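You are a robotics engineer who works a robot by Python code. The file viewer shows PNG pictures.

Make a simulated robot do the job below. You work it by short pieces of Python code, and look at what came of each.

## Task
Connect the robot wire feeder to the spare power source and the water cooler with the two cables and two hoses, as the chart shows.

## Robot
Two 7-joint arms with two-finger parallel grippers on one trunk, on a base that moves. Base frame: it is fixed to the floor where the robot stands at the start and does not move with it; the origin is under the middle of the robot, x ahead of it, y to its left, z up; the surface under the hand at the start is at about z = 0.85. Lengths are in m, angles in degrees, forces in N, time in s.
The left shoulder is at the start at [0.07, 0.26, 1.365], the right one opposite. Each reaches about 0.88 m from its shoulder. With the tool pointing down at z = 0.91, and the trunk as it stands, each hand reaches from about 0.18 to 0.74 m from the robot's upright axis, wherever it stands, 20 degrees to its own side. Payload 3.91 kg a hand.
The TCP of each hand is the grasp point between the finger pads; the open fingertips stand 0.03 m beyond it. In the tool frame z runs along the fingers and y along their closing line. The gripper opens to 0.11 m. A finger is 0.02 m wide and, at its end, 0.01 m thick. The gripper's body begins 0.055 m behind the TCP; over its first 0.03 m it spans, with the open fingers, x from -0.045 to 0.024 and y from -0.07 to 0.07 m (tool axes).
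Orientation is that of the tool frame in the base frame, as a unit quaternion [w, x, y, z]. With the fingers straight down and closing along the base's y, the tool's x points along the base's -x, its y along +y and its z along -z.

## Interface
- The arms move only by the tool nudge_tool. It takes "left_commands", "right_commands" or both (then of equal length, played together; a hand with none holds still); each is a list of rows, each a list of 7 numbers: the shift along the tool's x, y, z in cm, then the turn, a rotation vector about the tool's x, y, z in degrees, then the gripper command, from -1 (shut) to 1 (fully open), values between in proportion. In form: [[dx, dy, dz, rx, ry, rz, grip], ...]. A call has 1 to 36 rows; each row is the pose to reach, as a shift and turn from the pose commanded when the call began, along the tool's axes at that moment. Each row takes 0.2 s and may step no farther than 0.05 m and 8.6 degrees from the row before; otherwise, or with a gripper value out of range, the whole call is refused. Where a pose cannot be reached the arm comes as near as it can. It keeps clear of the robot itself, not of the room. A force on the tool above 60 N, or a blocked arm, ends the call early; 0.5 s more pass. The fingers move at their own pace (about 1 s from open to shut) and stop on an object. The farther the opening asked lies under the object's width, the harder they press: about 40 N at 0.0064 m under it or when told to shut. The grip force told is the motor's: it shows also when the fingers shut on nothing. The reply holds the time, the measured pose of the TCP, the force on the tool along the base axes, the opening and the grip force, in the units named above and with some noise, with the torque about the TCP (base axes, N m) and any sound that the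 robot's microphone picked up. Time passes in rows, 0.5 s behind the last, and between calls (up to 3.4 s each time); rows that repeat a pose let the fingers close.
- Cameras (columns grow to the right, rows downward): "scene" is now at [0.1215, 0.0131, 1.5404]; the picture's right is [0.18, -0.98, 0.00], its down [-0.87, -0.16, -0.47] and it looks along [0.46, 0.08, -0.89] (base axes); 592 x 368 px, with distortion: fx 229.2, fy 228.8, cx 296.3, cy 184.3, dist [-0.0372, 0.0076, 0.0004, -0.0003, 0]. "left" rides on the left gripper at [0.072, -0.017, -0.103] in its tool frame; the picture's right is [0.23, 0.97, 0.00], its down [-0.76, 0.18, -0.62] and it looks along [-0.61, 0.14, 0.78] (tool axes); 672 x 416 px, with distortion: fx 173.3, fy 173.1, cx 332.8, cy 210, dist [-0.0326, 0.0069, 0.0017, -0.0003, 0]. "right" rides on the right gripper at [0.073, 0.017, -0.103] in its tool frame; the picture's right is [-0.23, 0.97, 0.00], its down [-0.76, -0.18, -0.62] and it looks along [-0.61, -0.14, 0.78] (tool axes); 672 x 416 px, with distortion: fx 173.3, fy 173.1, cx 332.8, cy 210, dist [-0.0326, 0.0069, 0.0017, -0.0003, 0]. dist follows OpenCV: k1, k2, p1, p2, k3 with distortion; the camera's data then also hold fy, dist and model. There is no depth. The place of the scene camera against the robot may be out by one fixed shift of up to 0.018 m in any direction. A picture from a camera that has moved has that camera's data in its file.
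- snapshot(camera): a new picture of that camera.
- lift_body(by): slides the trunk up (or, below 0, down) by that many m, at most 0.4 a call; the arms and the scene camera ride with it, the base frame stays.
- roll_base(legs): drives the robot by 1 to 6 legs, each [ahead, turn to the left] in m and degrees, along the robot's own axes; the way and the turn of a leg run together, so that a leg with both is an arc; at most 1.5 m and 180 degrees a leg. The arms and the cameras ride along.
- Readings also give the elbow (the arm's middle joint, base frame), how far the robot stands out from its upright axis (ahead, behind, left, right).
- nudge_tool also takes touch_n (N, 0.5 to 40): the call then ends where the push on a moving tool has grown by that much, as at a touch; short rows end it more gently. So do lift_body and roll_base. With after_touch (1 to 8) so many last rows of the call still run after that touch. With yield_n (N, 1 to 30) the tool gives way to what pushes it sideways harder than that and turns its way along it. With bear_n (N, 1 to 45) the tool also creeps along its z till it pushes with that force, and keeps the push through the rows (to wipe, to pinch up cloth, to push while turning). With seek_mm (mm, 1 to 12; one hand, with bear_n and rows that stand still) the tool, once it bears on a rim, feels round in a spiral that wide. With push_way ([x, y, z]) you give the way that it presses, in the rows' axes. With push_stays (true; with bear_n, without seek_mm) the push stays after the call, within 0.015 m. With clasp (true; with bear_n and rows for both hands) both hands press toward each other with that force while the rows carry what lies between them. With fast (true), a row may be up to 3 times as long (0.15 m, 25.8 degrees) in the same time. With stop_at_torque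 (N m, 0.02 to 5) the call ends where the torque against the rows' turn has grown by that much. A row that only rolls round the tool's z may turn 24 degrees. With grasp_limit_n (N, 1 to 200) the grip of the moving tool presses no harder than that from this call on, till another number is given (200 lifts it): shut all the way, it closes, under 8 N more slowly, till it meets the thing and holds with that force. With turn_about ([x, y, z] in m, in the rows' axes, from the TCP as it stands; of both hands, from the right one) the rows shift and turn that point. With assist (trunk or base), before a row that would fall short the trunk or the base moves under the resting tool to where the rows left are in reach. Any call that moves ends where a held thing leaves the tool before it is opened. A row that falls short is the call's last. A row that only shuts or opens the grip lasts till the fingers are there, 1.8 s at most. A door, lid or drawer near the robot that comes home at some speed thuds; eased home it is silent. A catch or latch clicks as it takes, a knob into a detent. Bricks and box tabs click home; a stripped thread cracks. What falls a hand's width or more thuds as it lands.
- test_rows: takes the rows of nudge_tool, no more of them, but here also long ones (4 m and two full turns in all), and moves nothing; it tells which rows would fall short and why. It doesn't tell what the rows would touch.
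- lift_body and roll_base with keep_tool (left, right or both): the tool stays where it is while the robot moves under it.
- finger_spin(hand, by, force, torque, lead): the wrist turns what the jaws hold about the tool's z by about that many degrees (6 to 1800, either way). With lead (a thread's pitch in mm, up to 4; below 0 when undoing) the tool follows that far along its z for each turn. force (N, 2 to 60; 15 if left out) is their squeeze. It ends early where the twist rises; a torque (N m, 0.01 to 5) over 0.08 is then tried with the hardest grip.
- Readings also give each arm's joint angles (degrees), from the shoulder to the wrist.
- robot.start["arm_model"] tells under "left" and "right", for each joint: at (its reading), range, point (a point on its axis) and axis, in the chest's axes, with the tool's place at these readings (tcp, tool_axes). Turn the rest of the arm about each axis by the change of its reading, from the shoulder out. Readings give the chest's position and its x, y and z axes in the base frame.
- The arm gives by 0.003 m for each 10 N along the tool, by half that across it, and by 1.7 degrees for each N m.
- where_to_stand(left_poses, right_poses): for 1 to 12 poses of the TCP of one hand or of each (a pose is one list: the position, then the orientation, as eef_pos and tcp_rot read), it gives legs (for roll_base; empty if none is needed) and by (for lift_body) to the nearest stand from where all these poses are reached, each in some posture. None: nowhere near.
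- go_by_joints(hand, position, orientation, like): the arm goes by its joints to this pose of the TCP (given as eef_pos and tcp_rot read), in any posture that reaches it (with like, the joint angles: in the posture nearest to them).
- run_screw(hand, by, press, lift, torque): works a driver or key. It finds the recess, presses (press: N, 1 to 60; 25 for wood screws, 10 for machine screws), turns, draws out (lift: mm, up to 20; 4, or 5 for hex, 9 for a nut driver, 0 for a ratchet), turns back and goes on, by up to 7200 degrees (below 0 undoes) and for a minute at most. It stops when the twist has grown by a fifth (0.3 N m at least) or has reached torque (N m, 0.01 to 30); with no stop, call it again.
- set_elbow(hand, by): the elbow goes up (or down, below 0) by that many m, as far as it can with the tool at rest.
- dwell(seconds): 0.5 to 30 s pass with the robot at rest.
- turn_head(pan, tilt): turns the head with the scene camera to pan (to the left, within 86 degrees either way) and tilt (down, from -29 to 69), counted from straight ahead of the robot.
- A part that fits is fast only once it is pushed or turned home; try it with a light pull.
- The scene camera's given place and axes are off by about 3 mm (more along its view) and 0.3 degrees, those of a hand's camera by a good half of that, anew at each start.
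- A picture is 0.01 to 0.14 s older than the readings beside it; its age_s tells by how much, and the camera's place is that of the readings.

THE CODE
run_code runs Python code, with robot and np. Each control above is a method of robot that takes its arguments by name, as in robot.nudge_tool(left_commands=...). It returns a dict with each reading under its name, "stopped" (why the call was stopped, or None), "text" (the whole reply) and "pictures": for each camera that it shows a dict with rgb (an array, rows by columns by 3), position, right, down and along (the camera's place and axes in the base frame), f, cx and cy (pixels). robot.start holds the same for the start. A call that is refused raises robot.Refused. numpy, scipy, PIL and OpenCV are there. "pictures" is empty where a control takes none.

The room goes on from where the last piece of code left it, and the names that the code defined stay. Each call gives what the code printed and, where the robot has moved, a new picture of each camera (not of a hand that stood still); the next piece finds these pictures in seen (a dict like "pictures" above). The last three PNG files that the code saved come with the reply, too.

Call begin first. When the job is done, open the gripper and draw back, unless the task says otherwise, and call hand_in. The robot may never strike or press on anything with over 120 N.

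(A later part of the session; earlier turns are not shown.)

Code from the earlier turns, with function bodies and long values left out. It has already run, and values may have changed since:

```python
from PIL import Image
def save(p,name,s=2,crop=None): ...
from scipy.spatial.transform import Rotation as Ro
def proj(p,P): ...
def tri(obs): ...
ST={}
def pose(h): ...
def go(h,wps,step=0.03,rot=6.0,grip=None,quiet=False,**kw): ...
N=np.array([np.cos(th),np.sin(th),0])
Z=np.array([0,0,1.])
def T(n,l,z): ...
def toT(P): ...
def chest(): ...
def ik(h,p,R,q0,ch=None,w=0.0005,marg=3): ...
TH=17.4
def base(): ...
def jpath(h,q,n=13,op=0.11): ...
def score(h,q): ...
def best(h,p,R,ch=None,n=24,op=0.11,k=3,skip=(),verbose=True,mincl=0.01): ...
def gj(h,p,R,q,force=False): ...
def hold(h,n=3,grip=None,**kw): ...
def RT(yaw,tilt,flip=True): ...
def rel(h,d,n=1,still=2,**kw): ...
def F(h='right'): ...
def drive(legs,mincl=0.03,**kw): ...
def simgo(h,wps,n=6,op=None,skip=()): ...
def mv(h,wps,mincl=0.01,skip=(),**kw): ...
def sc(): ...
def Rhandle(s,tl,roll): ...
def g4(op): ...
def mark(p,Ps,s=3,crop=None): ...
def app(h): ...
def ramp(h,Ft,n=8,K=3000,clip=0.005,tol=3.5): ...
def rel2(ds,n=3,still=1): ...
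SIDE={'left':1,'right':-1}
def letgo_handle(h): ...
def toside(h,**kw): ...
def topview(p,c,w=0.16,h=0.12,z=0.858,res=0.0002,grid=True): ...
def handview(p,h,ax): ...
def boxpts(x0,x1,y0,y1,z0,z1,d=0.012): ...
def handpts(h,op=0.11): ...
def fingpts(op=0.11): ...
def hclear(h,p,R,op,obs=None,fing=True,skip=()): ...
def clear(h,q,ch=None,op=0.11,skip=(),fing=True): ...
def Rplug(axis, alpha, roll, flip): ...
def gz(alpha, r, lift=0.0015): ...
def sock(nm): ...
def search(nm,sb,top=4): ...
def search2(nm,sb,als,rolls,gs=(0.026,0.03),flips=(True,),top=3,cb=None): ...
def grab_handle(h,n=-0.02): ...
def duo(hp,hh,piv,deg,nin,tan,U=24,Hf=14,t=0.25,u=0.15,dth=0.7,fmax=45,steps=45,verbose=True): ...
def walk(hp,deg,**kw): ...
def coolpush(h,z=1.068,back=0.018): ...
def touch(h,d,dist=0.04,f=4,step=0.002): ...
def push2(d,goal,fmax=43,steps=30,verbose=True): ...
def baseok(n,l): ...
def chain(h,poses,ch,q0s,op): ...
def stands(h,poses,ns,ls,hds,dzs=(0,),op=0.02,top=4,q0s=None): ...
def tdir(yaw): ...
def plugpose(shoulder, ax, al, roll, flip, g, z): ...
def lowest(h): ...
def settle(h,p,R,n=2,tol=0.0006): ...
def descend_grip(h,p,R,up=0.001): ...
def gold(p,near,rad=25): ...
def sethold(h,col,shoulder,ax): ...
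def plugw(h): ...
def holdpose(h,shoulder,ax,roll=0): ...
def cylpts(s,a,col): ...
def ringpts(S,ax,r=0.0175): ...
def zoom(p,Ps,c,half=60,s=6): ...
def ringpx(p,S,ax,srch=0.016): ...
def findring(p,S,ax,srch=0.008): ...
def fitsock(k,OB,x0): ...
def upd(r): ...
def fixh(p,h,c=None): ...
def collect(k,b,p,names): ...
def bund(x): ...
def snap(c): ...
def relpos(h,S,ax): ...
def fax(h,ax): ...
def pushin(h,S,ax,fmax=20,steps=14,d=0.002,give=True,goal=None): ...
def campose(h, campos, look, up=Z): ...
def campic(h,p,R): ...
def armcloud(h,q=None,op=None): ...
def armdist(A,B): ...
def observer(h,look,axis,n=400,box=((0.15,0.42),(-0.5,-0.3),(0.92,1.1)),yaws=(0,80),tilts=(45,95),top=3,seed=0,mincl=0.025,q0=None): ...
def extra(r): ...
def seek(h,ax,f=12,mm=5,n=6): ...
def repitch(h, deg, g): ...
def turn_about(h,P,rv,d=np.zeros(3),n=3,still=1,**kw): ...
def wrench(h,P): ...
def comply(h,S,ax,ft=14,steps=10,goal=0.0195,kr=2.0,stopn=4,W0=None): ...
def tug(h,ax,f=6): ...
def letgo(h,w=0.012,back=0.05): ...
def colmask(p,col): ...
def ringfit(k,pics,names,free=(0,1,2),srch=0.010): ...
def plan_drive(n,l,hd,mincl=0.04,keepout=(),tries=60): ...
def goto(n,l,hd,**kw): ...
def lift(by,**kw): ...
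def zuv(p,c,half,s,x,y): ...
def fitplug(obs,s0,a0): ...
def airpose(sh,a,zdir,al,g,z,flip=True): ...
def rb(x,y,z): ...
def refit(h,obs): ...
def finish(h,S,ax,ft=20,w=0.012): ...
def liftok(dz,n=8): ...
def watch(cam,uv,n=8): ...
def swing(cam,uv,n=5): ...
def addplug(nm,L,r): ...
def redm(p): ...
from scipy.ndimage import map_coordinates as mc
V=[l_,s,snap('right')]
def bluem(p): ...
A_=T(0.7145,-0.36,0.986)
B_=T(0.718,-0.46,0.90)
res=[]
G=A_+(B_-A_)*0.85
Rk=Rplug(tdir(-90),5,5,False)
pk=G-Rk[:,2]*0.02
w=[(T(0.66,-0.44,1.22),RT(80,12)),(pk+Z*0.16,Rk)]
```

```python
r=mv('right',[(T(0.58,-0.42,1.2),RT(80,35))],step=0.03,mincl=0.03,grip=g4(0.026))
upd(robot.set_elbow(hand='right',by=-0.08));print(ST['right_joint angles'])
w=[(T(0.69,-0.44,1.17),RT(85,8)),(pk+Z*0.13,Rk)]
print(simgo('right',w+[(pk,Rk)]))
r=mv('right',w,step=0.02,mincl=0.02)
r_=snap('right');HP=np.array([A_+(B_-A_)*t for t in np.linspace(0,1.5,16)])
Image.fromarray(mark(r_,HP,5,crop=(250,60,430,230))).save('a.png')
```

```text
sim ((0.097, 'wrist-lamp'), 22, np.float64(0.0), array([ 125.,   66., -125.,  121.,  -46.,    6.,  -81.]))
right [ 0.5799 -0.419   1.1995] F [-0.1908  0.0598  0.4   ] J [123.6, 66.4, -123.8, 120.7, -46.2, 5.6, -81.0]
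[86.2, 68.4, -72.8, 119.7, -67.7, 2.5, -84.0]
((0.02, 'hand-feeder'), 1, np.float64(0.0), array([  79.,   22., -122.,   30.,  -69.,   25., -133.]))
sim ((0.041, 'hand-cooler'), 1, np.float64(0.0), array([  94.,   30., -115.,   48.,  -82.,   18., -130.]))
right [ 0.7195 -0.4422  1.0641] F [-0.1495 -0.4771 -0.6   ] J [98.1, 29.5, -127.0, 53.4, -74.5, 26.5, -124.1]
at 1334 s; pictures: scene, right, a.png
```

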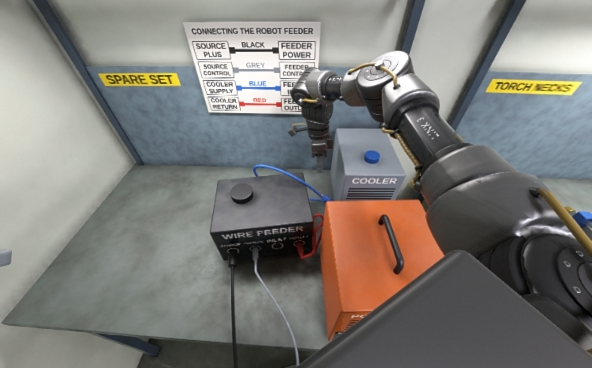

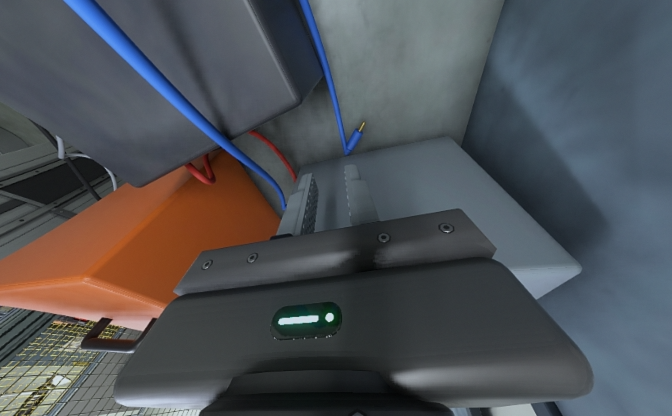

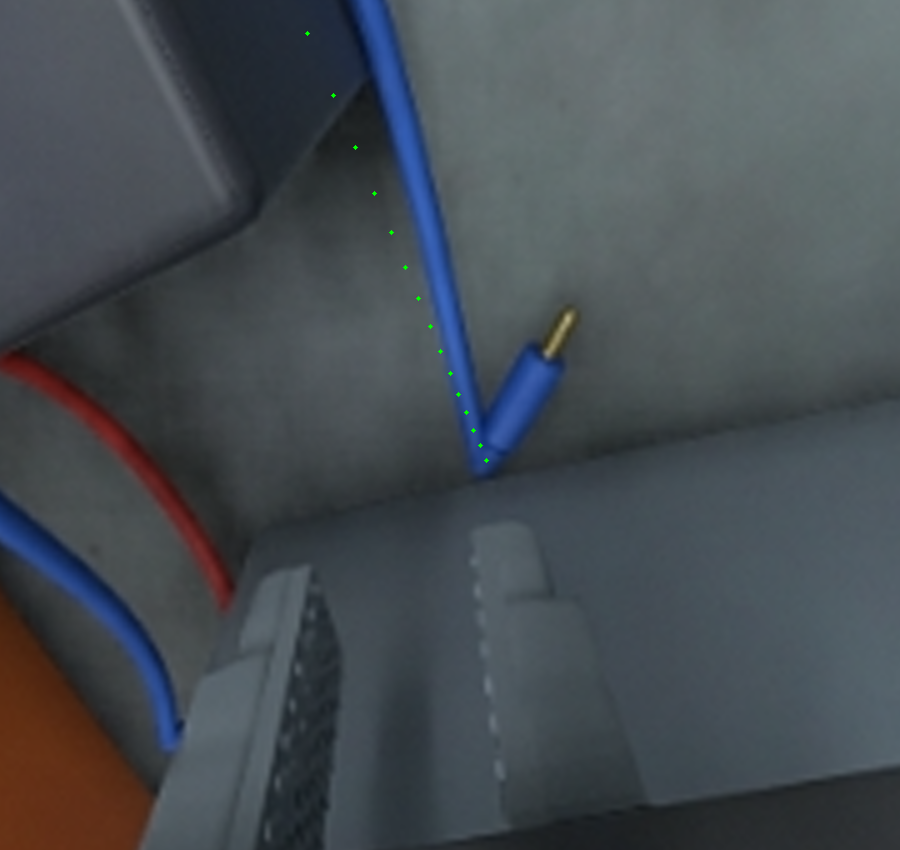

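```python
p,R=pose('right');r=mv('right',[(p+N*0.02,R)],step=0.01,mincl=0.015);r2=snap('right')
V2=[V[0],V[1],V[3],r_,r2,sc()];MB=[bluem(p) for p in V2]
nn,zz=np.meshgrid(np.arange(0.70,0.76,0.001),np.arange(0.85,1.05,0.002));TR=[]
for l in np.arange(-0.36,-0.50,-0.015):
    P=T(0,l,0)+nn.ravel()[:,None]*N+zz.ravel()[:,None]*Z;v=0
    for p,m in zip(V2,MB):
        a_=proj(p,P);v=v+np.sqrt(mc(m,[a_[:,1],a_[:,0]],order=1))
    i=v.argmax();print(toT(P[i]),v[i].round(2));TR.append(P[i])
```

```text
sim ((0.042, 'hand-cooler'), 10, np.float64(0.0), array([  96.,   25., -133.,   42.,  -74.,   34., -130.]))
right [ 0.7398 -0.4425  1.0636] F [ 0.0954 -0.0299 -0.5   ] J [96.3, 25.0, -132.1, 42.1, -74.2, 33.4, -130.0]
[ 0.714 -0.36   0.88 ] 1.46
[ 0.716 -0.375  0.89 ] 1.43
[ 0.717 -0.39   0.874] 1.78
[ 0.717 -0.405  0.872] 1.84
[ 0.718 -0.42   0.866] 1.89
[ 0.718 -0.435  0.866] 1.96
[ 0.719 -0.45   0.872] 1.88
[ 0.719 -0.465  0.878] 1.83
[ 0.736 -0.48   0.866] 2.39
[ 0.723 -0.495  0.86 ] 2.21
at 1335 s; pictures: scene, right
```

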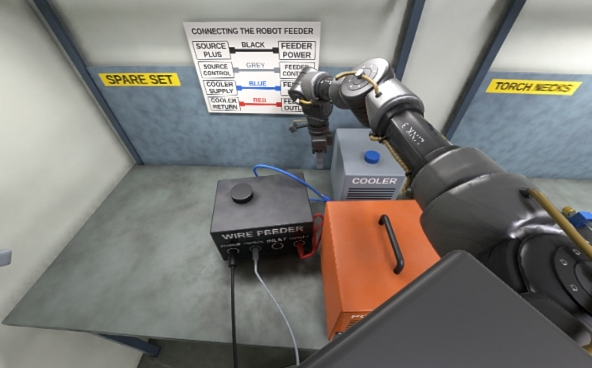

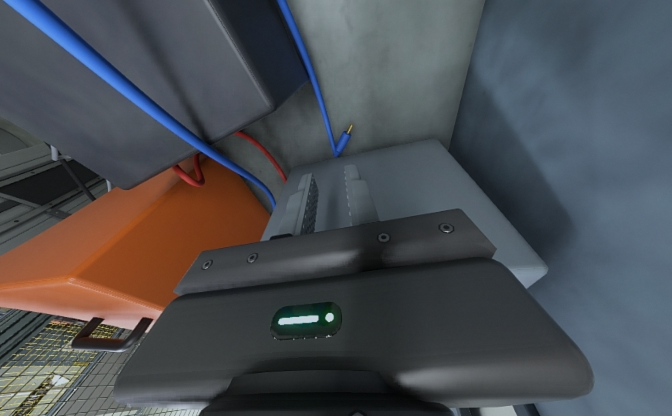

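```python
res=[]
for l in(-0.43,-0.44,-0.45,-0.46):
  G=T(0.7185,l,0.868)
  for yaw in(-100,-90,-80,-70):
   for tilt in(-8,-3,2,7):
    for roll in(0,6,12,18):
        R=Rplug(tdir(yaw),tilt,roll,False);p=G-R[:,2]*0.016
        c=hclear('right',p,R,0.022,skip=('table','apron'))
        q,e=ik('right',p,R,np.array(ST['right_joint angles']),(chest()[0]-Z*0.08,chest()[1])) if c[0][0]>0.012 else (np.zeros(7),9)
        if e<0.01: res.append((c[0][0],c[0][1],l,yaw,tilt,roll,round(score('right',q)),q.round()))
res.sort(key=lambda x:-x[0])
for x in res[:14]: print(x)
```

```text
(0.026, 'hand-feeder', -0.43, -80, -3, 12, 5, array([  84.,   20., -142.,   31.,  -58.,   51., -134.]))
(0.025, 'wrist-feeder', -0.44, -80, 2, 12, 3, array([  82.,   17., -144.,   25.,  -64.,   51., -139.]))
(0.023, 'hand-feeder', -0.44, -90, 2, 12, 3, array([  84.,   19., -144.,   30.,  -60.,   51., -126.]))
(0.023, 'hand-cooler', -0.45, -80, 2, 12, 3, array([  84.,   20., -144.,   31.,  -61.,   49., -136.]))
(0.02, 'wrist-feeder', -0.44, -90, 2, 6, 20, array([  86.,   27., -127.,   43.,  -64.,   28., -125.]))
(0.02, 'hand-cooler', -0.45, -100, 2, 0, 22, array([  87.,   34., -122.,   56.,  -62.,   15., -110.]))
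(0.02, 'wrist-cooler', -0.45, -90, 2, 6, 20, array([  86.,   29., -126.,   45.,  -64.,   27., -125.]))
(0.02, 'wrist-cooler', -0.45, -90, 2, 12, 5, array([  84.,   21., -142.,   31.,  -62.,   49., -128.]))
(0.019, 'hand-feeder', -0.43, -90, -3, 12, 11, array([  84.,   22., -136.,   31.,  -61.,   47., -128.]))
(0.019, 'wrist-cooler', -0.43, -70, -8, 12, 3, array([  85.,   22., -144.,   32.,  -53.,   54., -141.]))
(0.019, 'hand-feeder', -0.43, -70, -3, 12, 3, array([  82.,   17., -144.,   25.,  -62.,   54., -147.]))
(0.019, 'wrist-cooler', -0.44, -80, -3, 12, 7, array([  85.,   22., -140.,   33.,  -59.,   49., -135.]))
(0.019, 'hand-cooler', -0.46, -90, 7, 6, 17, array([  86.,   25., -130.,   41.,  -67.,   28., -127.]))
(0.018, 'hand-feeder', -0.43, -90, -3, 6, 22, array([  86.,   30., -123.,   46.,  -62.,   27., -124.]))
at 1335 s; pictures: none, as the robot has not moved
```

```python
G=T(0.719,-0.443,0.868);Rk=Rplug(tdir(-90),2,6,False);pk=G-Rk[:,2]*0.015
r=mv('right',[(pk+Z*0.16,Rk)],step=0.015,mincl=0.015,grip=g4(0.024))
lift(-0.07,touch_n=8)
r=mv('right',[(pk+Z*0.03,Rk)],step=0.01,mincl=0.012,touch_n=5);settle('right',pk+Z*0.03,Rk)
r_=snap('right');HP=np.array([T(0.7185,l,0.868) for l in np.arange(-0.40,-0.5,-0.01)])
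Image.fromarray(mark(r_,HP,5,crop=(250,60,430,230))).save('a.png')
```

```text
sim ((0.029, 'hand-cooler'), 10, np.float64(0.0), array([  95.,   31., -125.,   52.,  -71.,   27., -124.]))
right [ 0.7182 -0.4446  1.0446] F [0.5967 0.2322 0.    ] J [95.6, 31.4, -124.8, 53.3, -71.8, 26.2, -124.0]
chest [0.0991, -0.4053, 1.2967] None
sim ((0.024, 'hand-feeder'), 14, np.float64(0.0), array([  88.,   29., -126.,   46.,  -66.,   27., -125.]))
right [ 0.7203 -0.4421  0.9136] F [ 0.5484 -0.591  -0.7   ] J [88.1, 28.7, -126.2, 46.5, -65.3, 27.2, -125.1]
at 1345 s; pictures: scene, right, left, a.png
```

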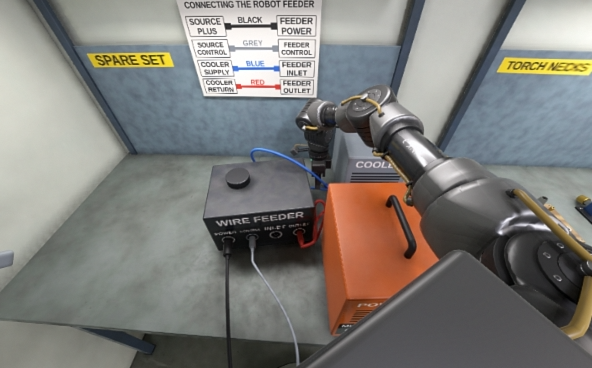

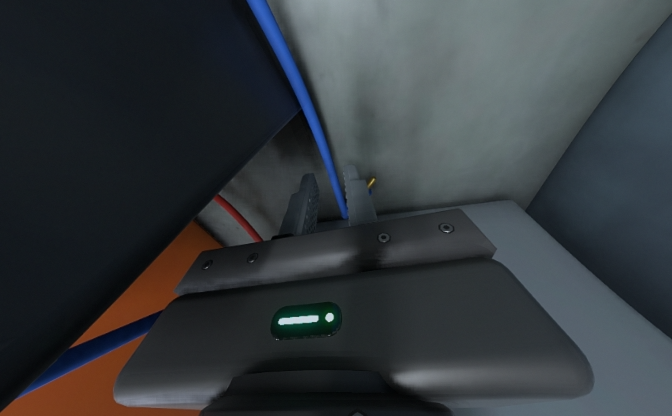

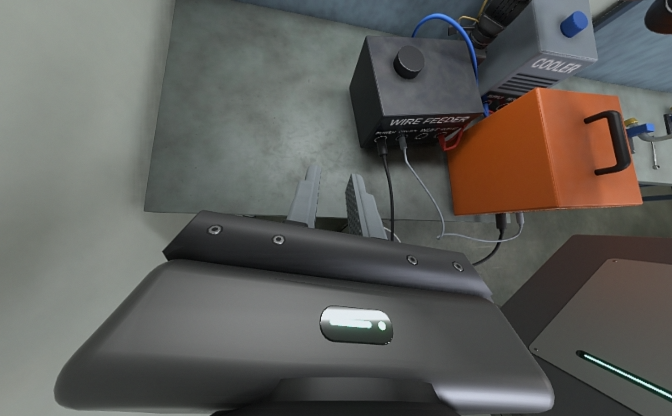

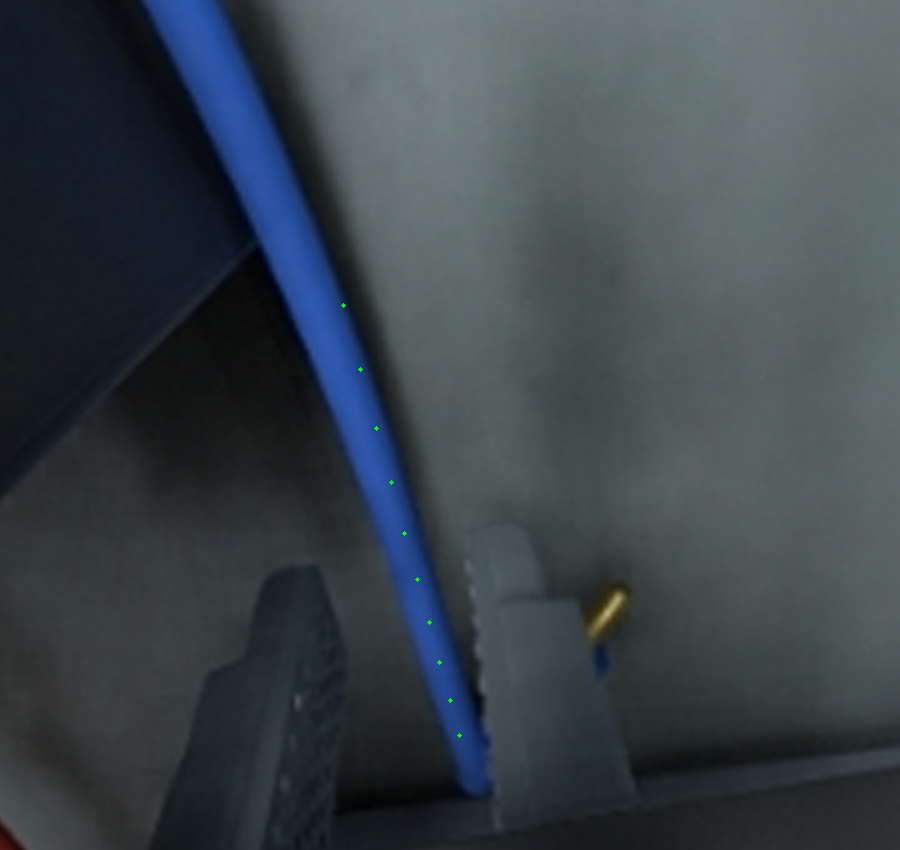

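```python
hold('right',3,grip=g4(0.019))
r=touch('right',-Z,0.036,f=2.5,step=0.002);print(lowest('right'))
rel('right',Z*0.0006,n=1,still=1)
hold('right',7,grip=-1);print(ST['right_opening'],ST['right_gripper_force'],F('right'),lowest('right'))
p,R=pose('right');r=mv('right',[(p+Z*0.07+N*0.008,R)],step=0.008,mincl=-1,touch_n=8)
print(ST['right_opening'])
```

```text
right touch [ 0.7178 -0.4443  0.8523] went 0.0289
0.849830695639825
0.0072 40.0 [ 0.2265 -0.2806 -0.8   ] 0.8508435031412701
sim ((0.013, 'fing-table'), 15, np.float64(0.0), array([  92.,   28., -128.,   46.,  -69.,   30., -126.]))
right [ 0.7289 -0.4419  0.9529] F [ 0.2023 -0.6922 -1.3   ] J [92.4, 28.3, -128.0, 46.2, -69.0, 29.8, -126.2]
0.0072
at 1355 s; pictures: scene, right
```

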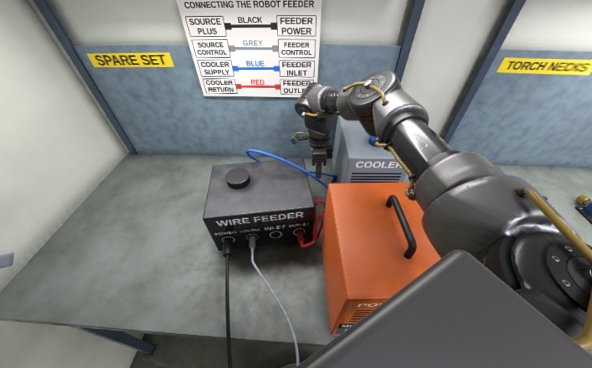

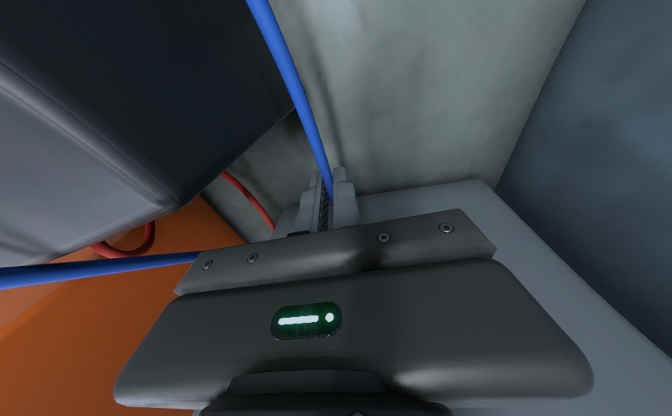

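```python
lift(0.08)
w=[(T(0.725,-0.41,1.12),RT(88,10)),(T(0.66,-0.36,1.22),RT(75,22))]
print(simgo('right',w))
r=mv('right',w,step=0.015,mincl=0.015)
print(ST['right_opening'])
s=sc();l_=snap('left');save(s,'a.png',4,crop=(170,60,390,260));save(l_,'b.png',4,crop=(330,0,560,170))
```

```text
chest [0.0983, -0.4057, 1.3786] None
((0.034, 'hand-cooler'), 15, np.float64(0.0), array([ 109.,   48., -103.,   93.,  -68.,   11.,  -84.]))
sim ((0.034, 'hand-cooler'), 15, np.float64(0.0), array([ 109.,   48., -103.,   93.,  -68.,   11.,  -84.]))
right [ 0.6578 -0.3608  1.2214] F [-0.2748 -0.5426 -0.5   ] J [107.7, 48.2, -101.4, 93.2, -68.9, 10.1, -84.1]
0.0072
at 1361 s; pictures: scene, right, left, a.png, b.png
```

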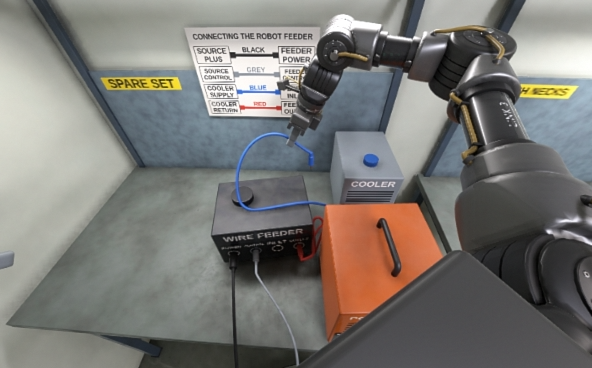

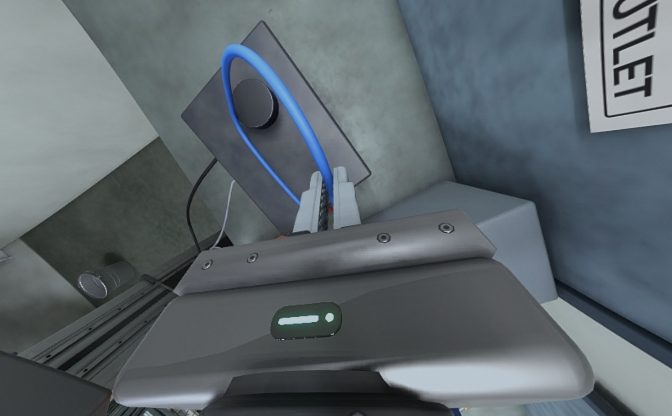

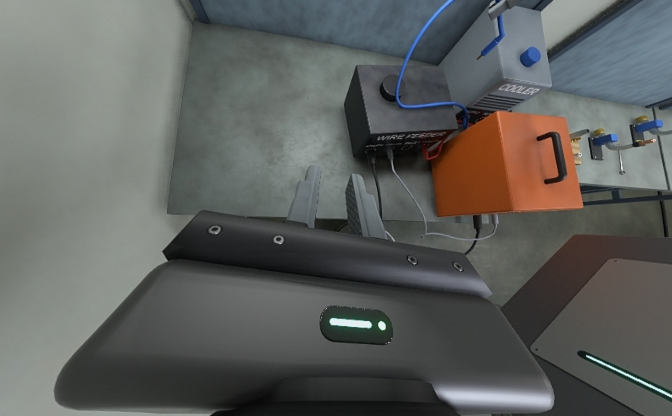

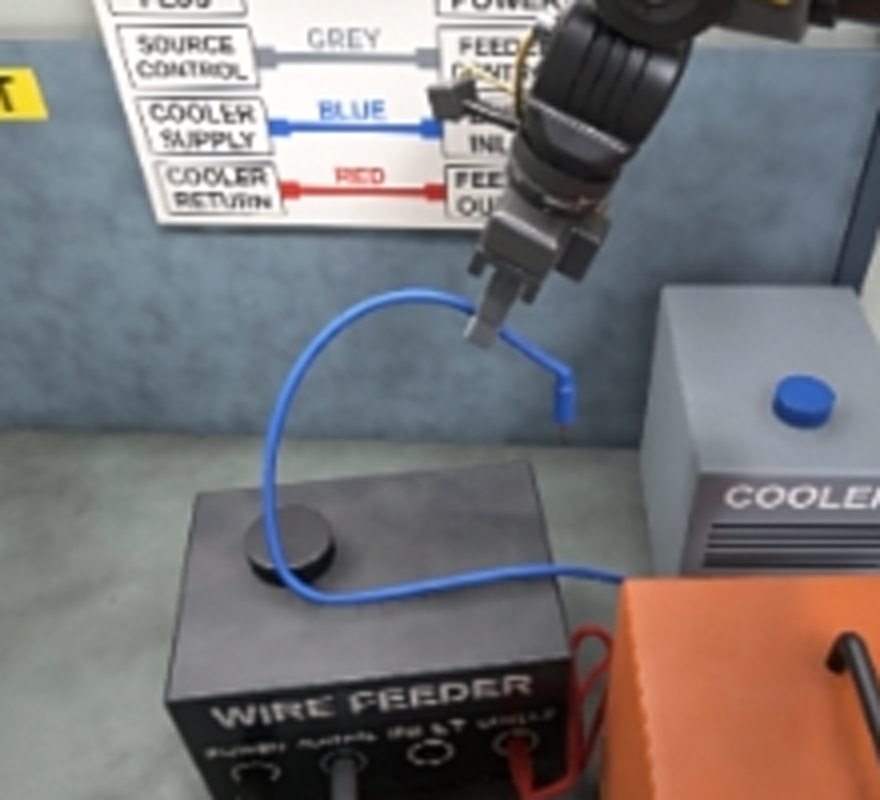

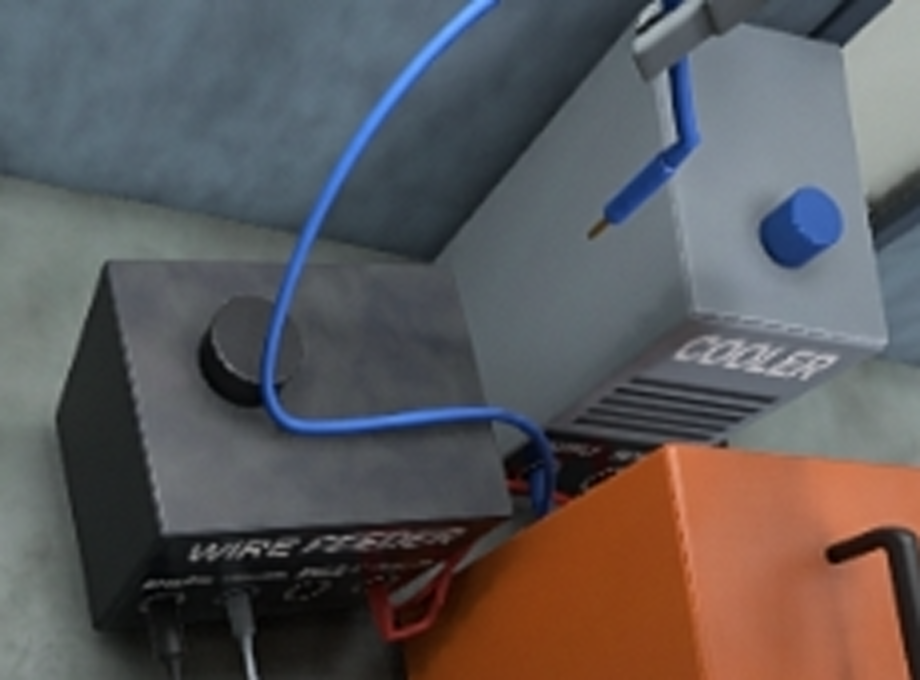

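```python
r=mv('right',[(T(0.55,-0.33,1.26),RT(60,25))],step=0.015,mincl=0.02)
r=upd(robot.roll_base(legs=[[0,-25],[-0.19,0]],keep_tool='right'));b,a_=base();print(r['stopped'],toT(b),a_-TH,ST['right_joint angles'],toT(pose('right')[0]),toT(pose('left')[0]),chest()[0])
r=mv('right',[(T(0.47,-0.31,1.27),RT(35,22))],step=0.015,mincl=0.02)
upd(robot.turn_head(pan=0,tilt=42));upd(robot.dwell(seconds=3))
s=sc();l_=snap('left');save(s,'a.png',4,crop=(170,60,390,260));print(ST['right_opening'],F('right'))
```

```text
sim ((0.087, 'wrist-lamp'), 10, np.float64(0.0), array([113.,  45., -96., 119., -74.,   1., -41.]))
right [ 0.5514 -0.3288  1.2611] F [ 0.0057 -0.3162 -0.4   ] J [115.4, 44.8, -100.0, 118.7, -71.3, 1.7, -41.5]
None [-0.1882 -0.4406  0.    ] 7.900000000000002 [106.0, -13.8, -128.8, 23.7, -52.3, 47.7, -82.9] [ 0.5508 -0.3299  1.2594] [ 0.21   -0.1429  1.3299] [-0.0464 -0.4743  1.3782]
sim ((0.175, 'wrist-lamp'), 12, np.float64(0.0), array([ 111.,   -7., -106.,   56.,  -68.,   15.,  -50.]))
right [ 0.4701 -0.3096  1.2697] F [ 0.2023 -0.6922 -0.5   ] J [110.4, -6.9, -103.5, 54.9, -70.4, 12.8, -51.5]
0.0074 [-0.1368  0.5668 -0.3   ]
at 1378 s; pictures: scene, right, left, a.png
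```

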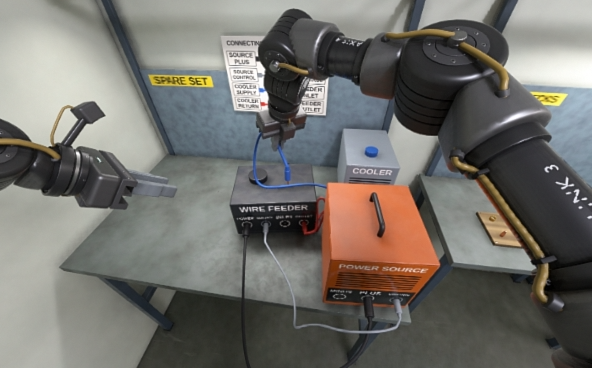

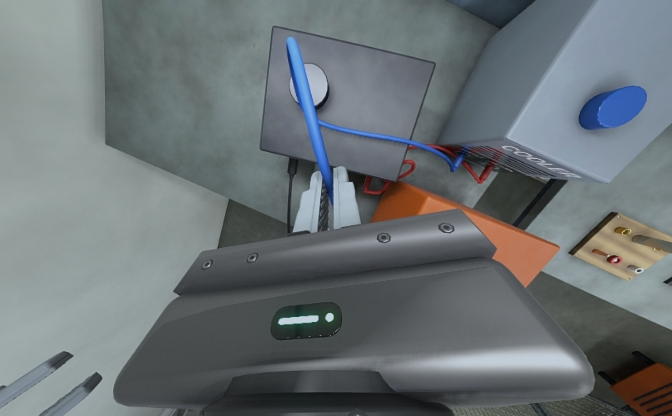

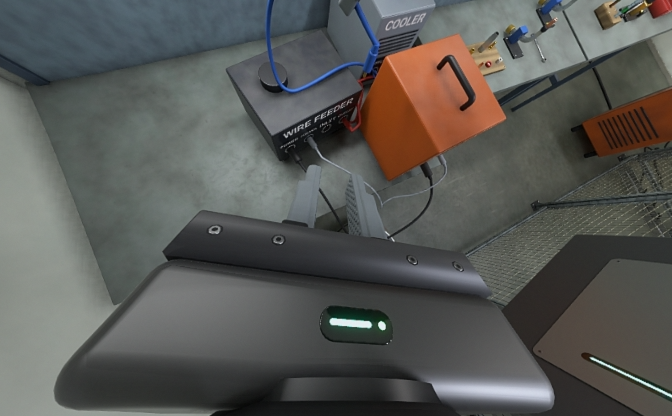

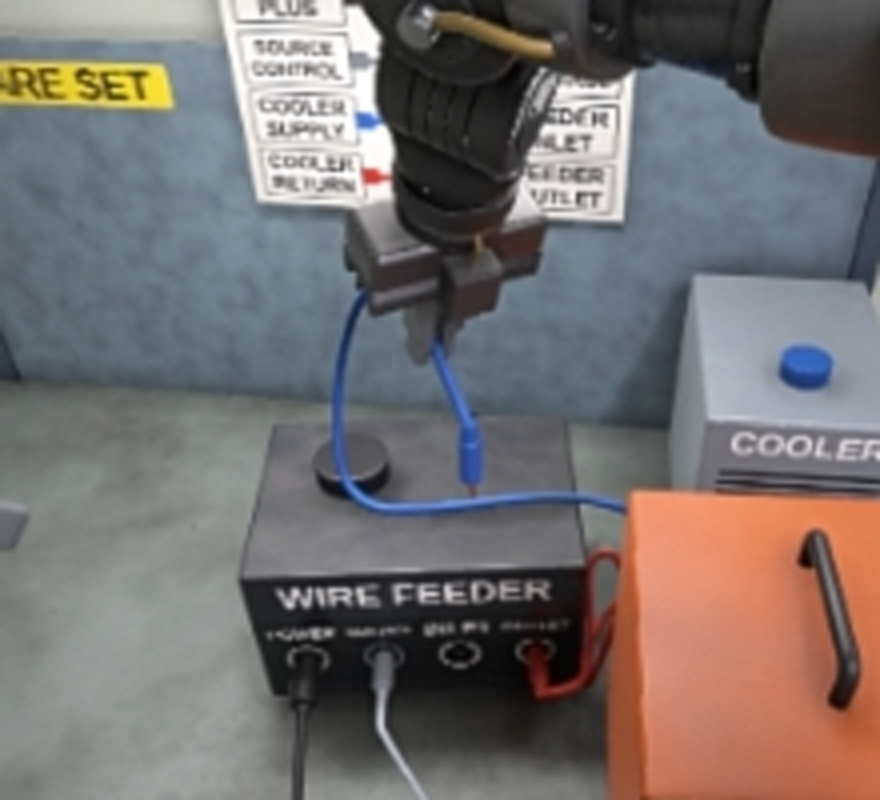

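```python
X,e=tri([(s,287.3,174),(l_,371,63)]);print(toT(X),e)
a0=np.array([0.001,0,-1.]);a0/=np.linalg.norm(a0)
for yaw in(-50,-65,-80):
    pg,Rg=airpose(X+a0*0.018,a0,tdir(yaw),32,0.021,0.018);p1=pg-Rg[:,2]*0.10
    o=best('left',p1,Rg,n=10,op=0.05,k=2);q=o[0][1];q2,e=ik('left',pg,Rg,q)
    print(yaw,q2.round(),armdist(armcloud('left',q2,0.04),armcloud('right')),clear('left',q2,None,0.04),jpath('left',q,op=0.03))
```

```text
[ 0.4264 -0.341   1.1947] [0.0013, 0.0013]
   27 [ 87.  45. -79. 117. -41. -11.  99.] [0.1  0.11 1.37] [(0.258, 'hand-source'), (0.259, 'hand-feeder')]
   14 [ 64.  35. -41. 116. -70. -16.  93.] [0.12 0.07 1.26] [(0.258, 'hand-source'), (0.259, 'hand-feeder')]
-50 [ 82.  32. -83. 104. -36. -15.  92.] 0.023370115818838882 [(0.119, 'fing-source'), (0.16, 'fing-feeder'), (0.172, 'hand-source')] (0.207, 'fing-source', np.float64(1.0))
   30 [ 89.  44. -83. 103. -39.  12.  83.] [0.11 0.11 1.38] [(0.243, 'hand-feeder'), (0.263, 'hand-knob')]
   11 [ 66.  33. -39.  99. -73.   1.  72.] [0.13 0.06 1.27] [(0.243, 'hand-feeder'), (0.263, 'hand-knob')]
-65 [ 84.  32. -85.  95. -35.   6.  80.] 0.014314988671016 [(0.124, 'fing-source'), (0.16, 'fing-feeder'), (0.186, 'hand-feeder')] (0.217, 'fing-feeder', np.float64(1.0))
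   30 [ 97.  38. -97.  86. -33.  36.  71.] [0.13 0.08 1.41] [(0.223, 'hand-feeder'), (0.243, 'hand-knob')]
   3 [ 73.  28. -44.  76. -81.  17.  48.] [0.16 0.03 1.3 ] [(0.223, 'hand-feeder'), (0.243, 'hand-knob')]
-80 [ 91.  28. -97.  83. -29.  28.  72.] -0.0001859899954681568 [(0.13, 'fing-source'), (0.16, 'fing-feeder'), (0.17, 'hand-feeder')] (0.213, 'fing-feeder', np.float64(1.0))
at 1378 s; pictures: none, as the robot has not moved
```

```python
p,R=pose('right');Gp=p+R[:,2]*0.017;tail=X+Z*0.03;dh=(tail-Gp)/np.linalg.norm(tail-Gp);print(toT(dh),np.linalg.norm(tail-Gp))
pg,Rg=airpose(X+a0*0.018,a0,tdir(-52),32,0.021,0.018);q2,e=ik('left',pg,Rg,np.array([82.,32,-83,104,-36,-15,92]));LC=armcloud('left',q2,0.04)
for ang in(-50,-35,-20,20,35):
    Q=Ro.from_rotvec(dh*np.radians(ang)).as_matrix();p2=Gp+Q@(p-Gp);R2=Q@R
    q,e=ik('right',p2,R2,np.array(ST['right_joint angles']));print(ang,toT(R2[:,2]),q.round(),round(e,3),round(armdist(armcloud('right',q),LC),3),clear('right',q,None,0.007)[0])
```

```text
[-0.7402 -0.526  -0.4189] 0.06733284623203921
-50 [-0.2604  0.7513 -0.6064] [  99.    2. -105.   38.  -46.   61.  -66.] 0.0 0.022 (0.152, 'hand-source')
-35 [-0.0889  0.6368 -0.7659] [102.   3. -98.  47. -58.  40. -67.] 0.0 0.021 (0.167, 'wrist-lamp')
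-20 [ 0.0862  0.4771 -0.8746] [106.   1. -98.  53. -63.  25. -61.] 0.0 0.021 (0.186, 'fing-source')
20 [ 0.4813 -0.0802 -0.8729] [ 111.  -20. -109.   44.  -81.    4.  -49.] 0.008 0.009 (0.185, 'fing-source')
35 [ 0.5737 -0.2978 -0.763 ] [ 113.  -20. -114.   55.  -81.   -3.  -38.] 0.319 -0.004 (0.175, 'fing-source')
at 1378 s; pictures: none, as the robot has not moved
```

```python
pg,Rg=airpose(X+a0*0.018,a0,tdir(-72),32,0.021,0.018);p1=pg-Rg[:,2]*0.11
r=gj('left',p1,Rg,[89,44,-83,103,-39,12,83]);hold('left',3,grip=g4(0.045))
lA=snap('left')
p2,R2=airpose(X+a0*0.018,a0,tdir(-45),32,0.021,0.085);r=mv('left',[(p2,R2)],step=0.02,mincl=0.03)
print(swing('left',(340,135),2));lB=snap('left');s=sc()
C=X+a0*0.005
Image.fromarray(np.hstack([zoom(lA,None,C,35,10),zoom(lB,None,C,35,10)])).save('a.png')
```

```text
ik [ 91.  43. -84.  96. -41.  23.  76.] 0.0 path (0.221, 'fing-feeder', np.float64(1.0))
left p [0.4443, -0.1092, 1.2651] F [0.5, 0.2, -0.4] T [0.03, -0.01, -0.01] open 0.0241 0.1 J [88.9, 42.4, -80.8, 95.2, -43.6, 22.7, 74.8] elb [0.0783, 0.128, 1.378]
  stopped: None | ['stops so far: 5, the hardest at 80 N']
sim ((0.171, 'fing-source'), 27, np.float64(0.0), array([ 85.,  40., -80., 117., -42., -20., 103.]))
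left [ 0.3778 -0.2911  1.2438] F [ 0.2977 -0.7221  0.8   ] J [85.2, 39.3, -80.2, 116.2, -41.8, -20.4, 102.8]
[([339.6, 124.3], 53), ([339.0, 124.7], 57)]
at 1385 s; pictures: scene, left, a.png
```

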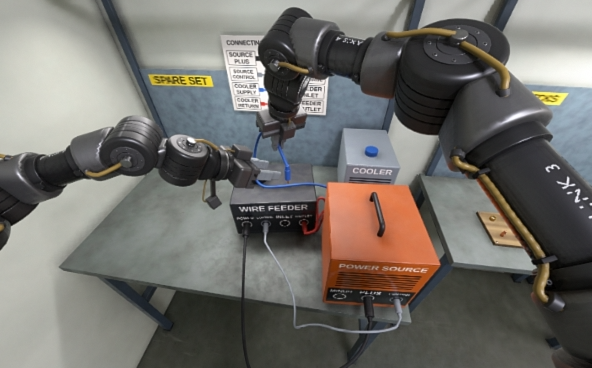

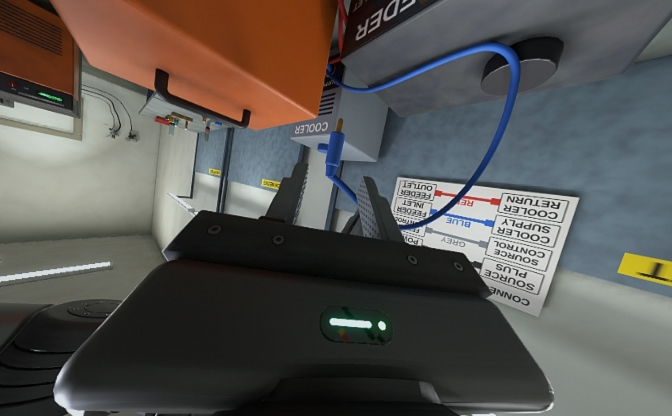

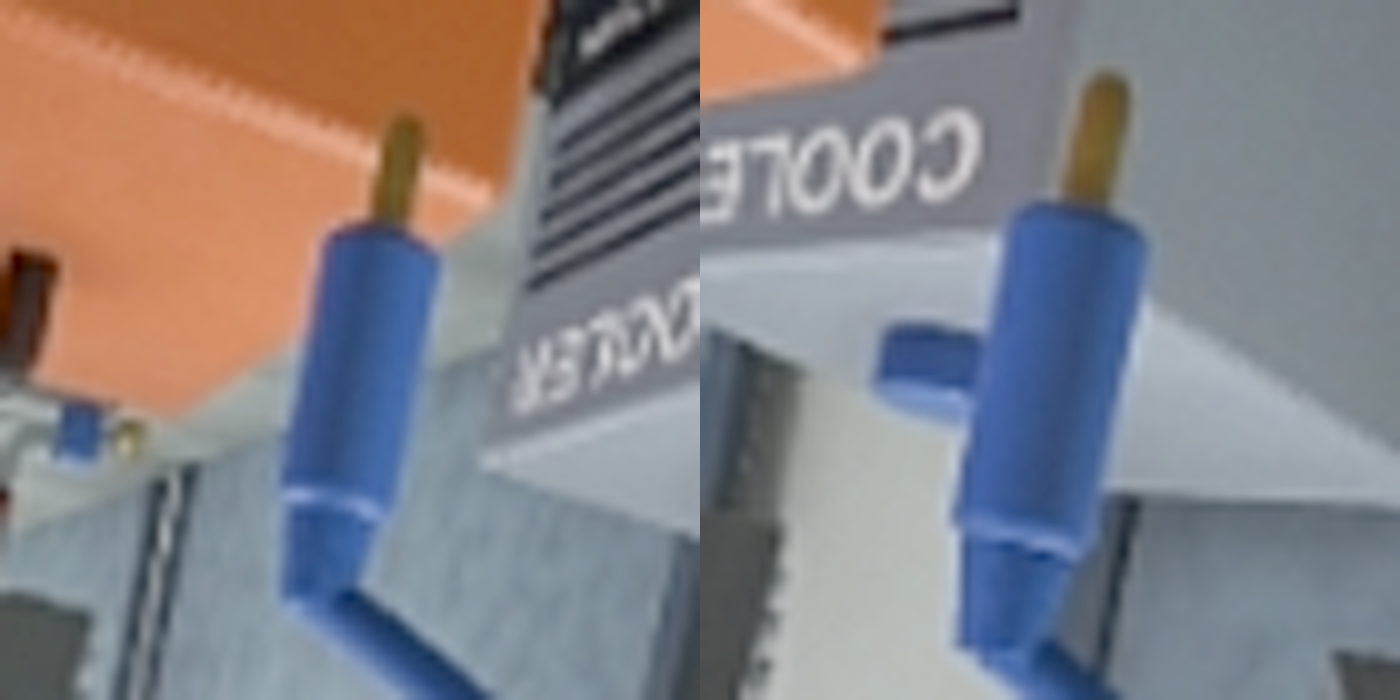

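```python
ts=[0.0165,0,-0.035,-0.047]
obs2=[(lA,t,zuv(lA,C,35,10,*q)) for t,q in zip(ts,[(405,118),(383,248),(335,505),(317,598)])]+[(lB,t,zuv(lB,C,35,10,*q)) for t,q in zip(ts,[(408,75),(380,227),(320,535),(300,652)])]
sh,a=fitplug(obs2,X+a0*0.018,a0);print(toT(sh),toT(a))
if abs(a[2])>0.995: a=a0
pg,Rg=airpose(sh,a,tdir(-48),32,0.021,0.018);q2,e=ik('left',pg,Rg,np.array(ST['left_joint angles']));print(armdist(armcloud('left',q2,0.032),armcloud('right')))
r=mv('left',[(pg-Rg[:,2]*0.045,Rg),(pg,Rg)],step=0.01,grip=g4(0.034),mincl=0.03,touch_n=5);settle('left',pg,Rg)
lC=snap('left');PP=cylpts(sh,a,'blue');s=sc()
Image.fromarray(np.hstack([zoom(lC,PP,sh-a*0.015,50,7),zoom(s,PP,sh,25,14)])).save('a.png')
```

```text
res [ 0.1  0.2 -0.1 -0.2 -0.2  0.4 -0.   0.   0.  -0.1 -0.  -0.2  0.1  0.5  0.1 -0.6]
[ 0.4258 -0.3409  1.1744] [-0.008   0.0002 -1.    ]
0.02962238461558323
sim ((0.116, 'fing-source'), 28, np.float64(0.0), array([ 81.,  32., -82., 105., -36., -18.,  93.]))
left [ 0.4163 -0.3307  1.2039] F [ 0.4771 -0.1495  0.3   ] J [80.3, 31.8, -81.3, 104.7, -36.9, -17.7, 92.6]
at 1389 s; pictures: scene, left, a.png
```

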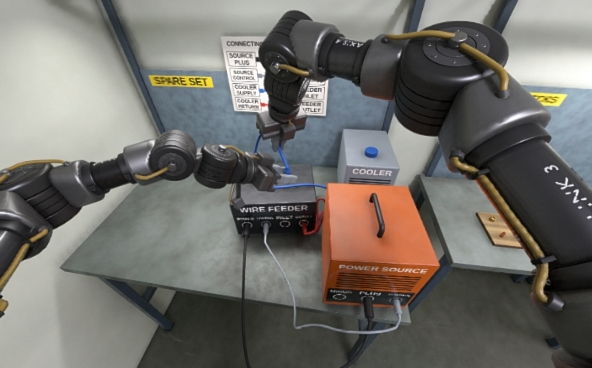

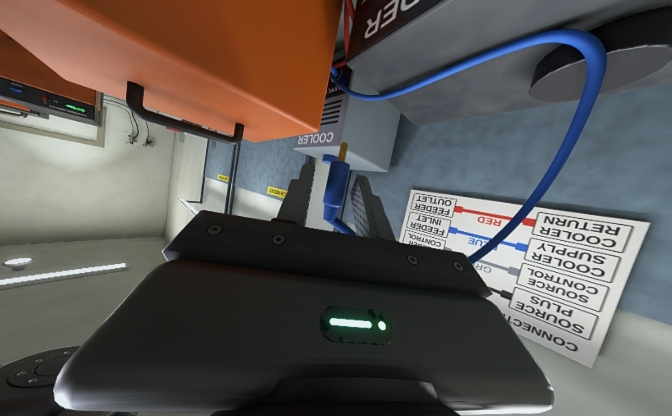

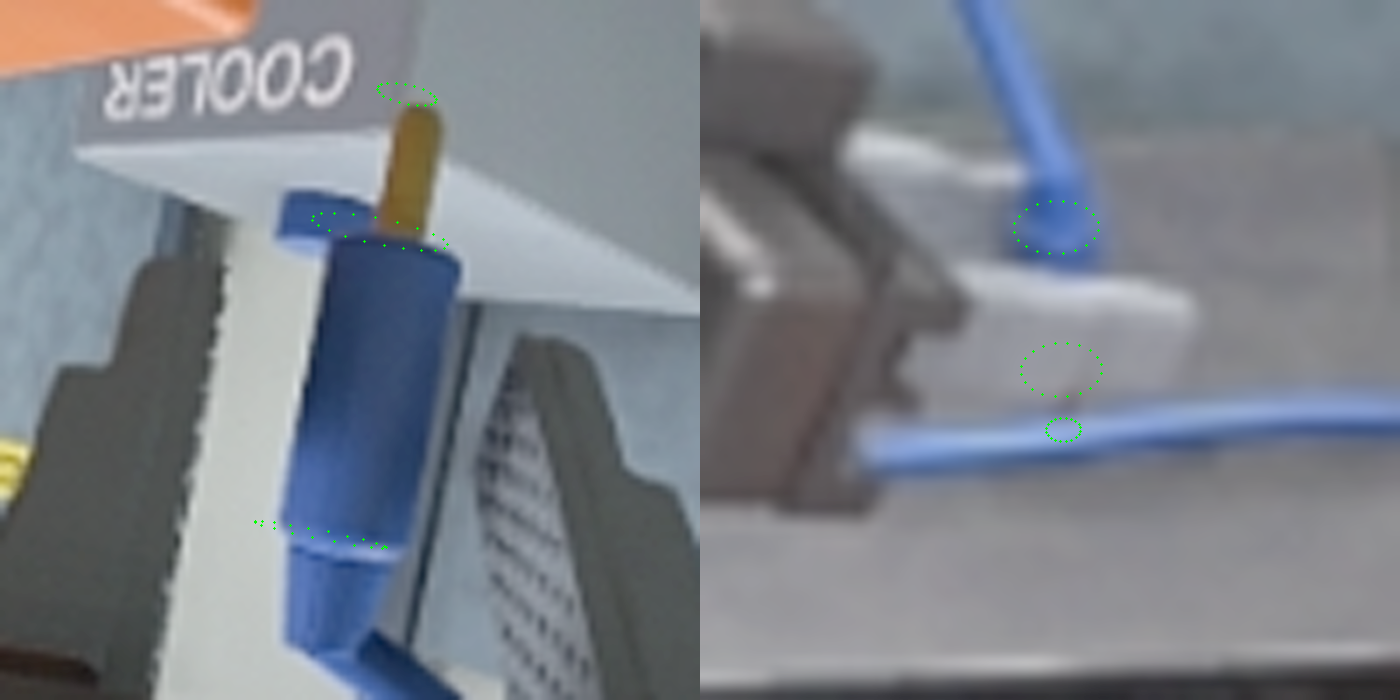

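```python
sh=sh+Z*0.0024
go('left',[(pg+Z*0.0022,Rg)],quiet=True);settle('left',pg+Z*0.0022,Rg)
hold('left',7,grip=-1);print(ST['left_opening'],ST['left_gripper_force'])
sethold('left','blue',sh,a)
lC=snap('left');sh2,a2=plugw('left');Image.fromarray(zoom(lC,cylpts(sh2,a2,'blue'),sh-a*0.015,50,7)).save('a.png')
hold('right',6,grip=g4(0.045))
p,R=pose('right');r=mv('right',[(p-R[:,2]*0.07+Z*0.02,R)],step=0.012,mincl=0.02,touch_n=6)
s=sc();save(s,'b.png',4,crop=(170,60,390,260))
```

```text
0.0146 39.9
held [0.0184 0.     0.0284] [0.8483 0.     0.5295] alpha 32.0
sim ((0.182, 'fing-source'), 7, np.float64(0.0), array([ 119.,   -5., -100.,   57.,  -77.,   18.,  -51.]))
right [ 0.4508 -0.3249  1.3557] F [-0.5013 -0.2621  0.    ] J [122.0, -5.4, -107.5, 59.4, -70.6, 23.8, -46.9]
at 1399 s; pictures: scene, right, left, a.png, b.png
```

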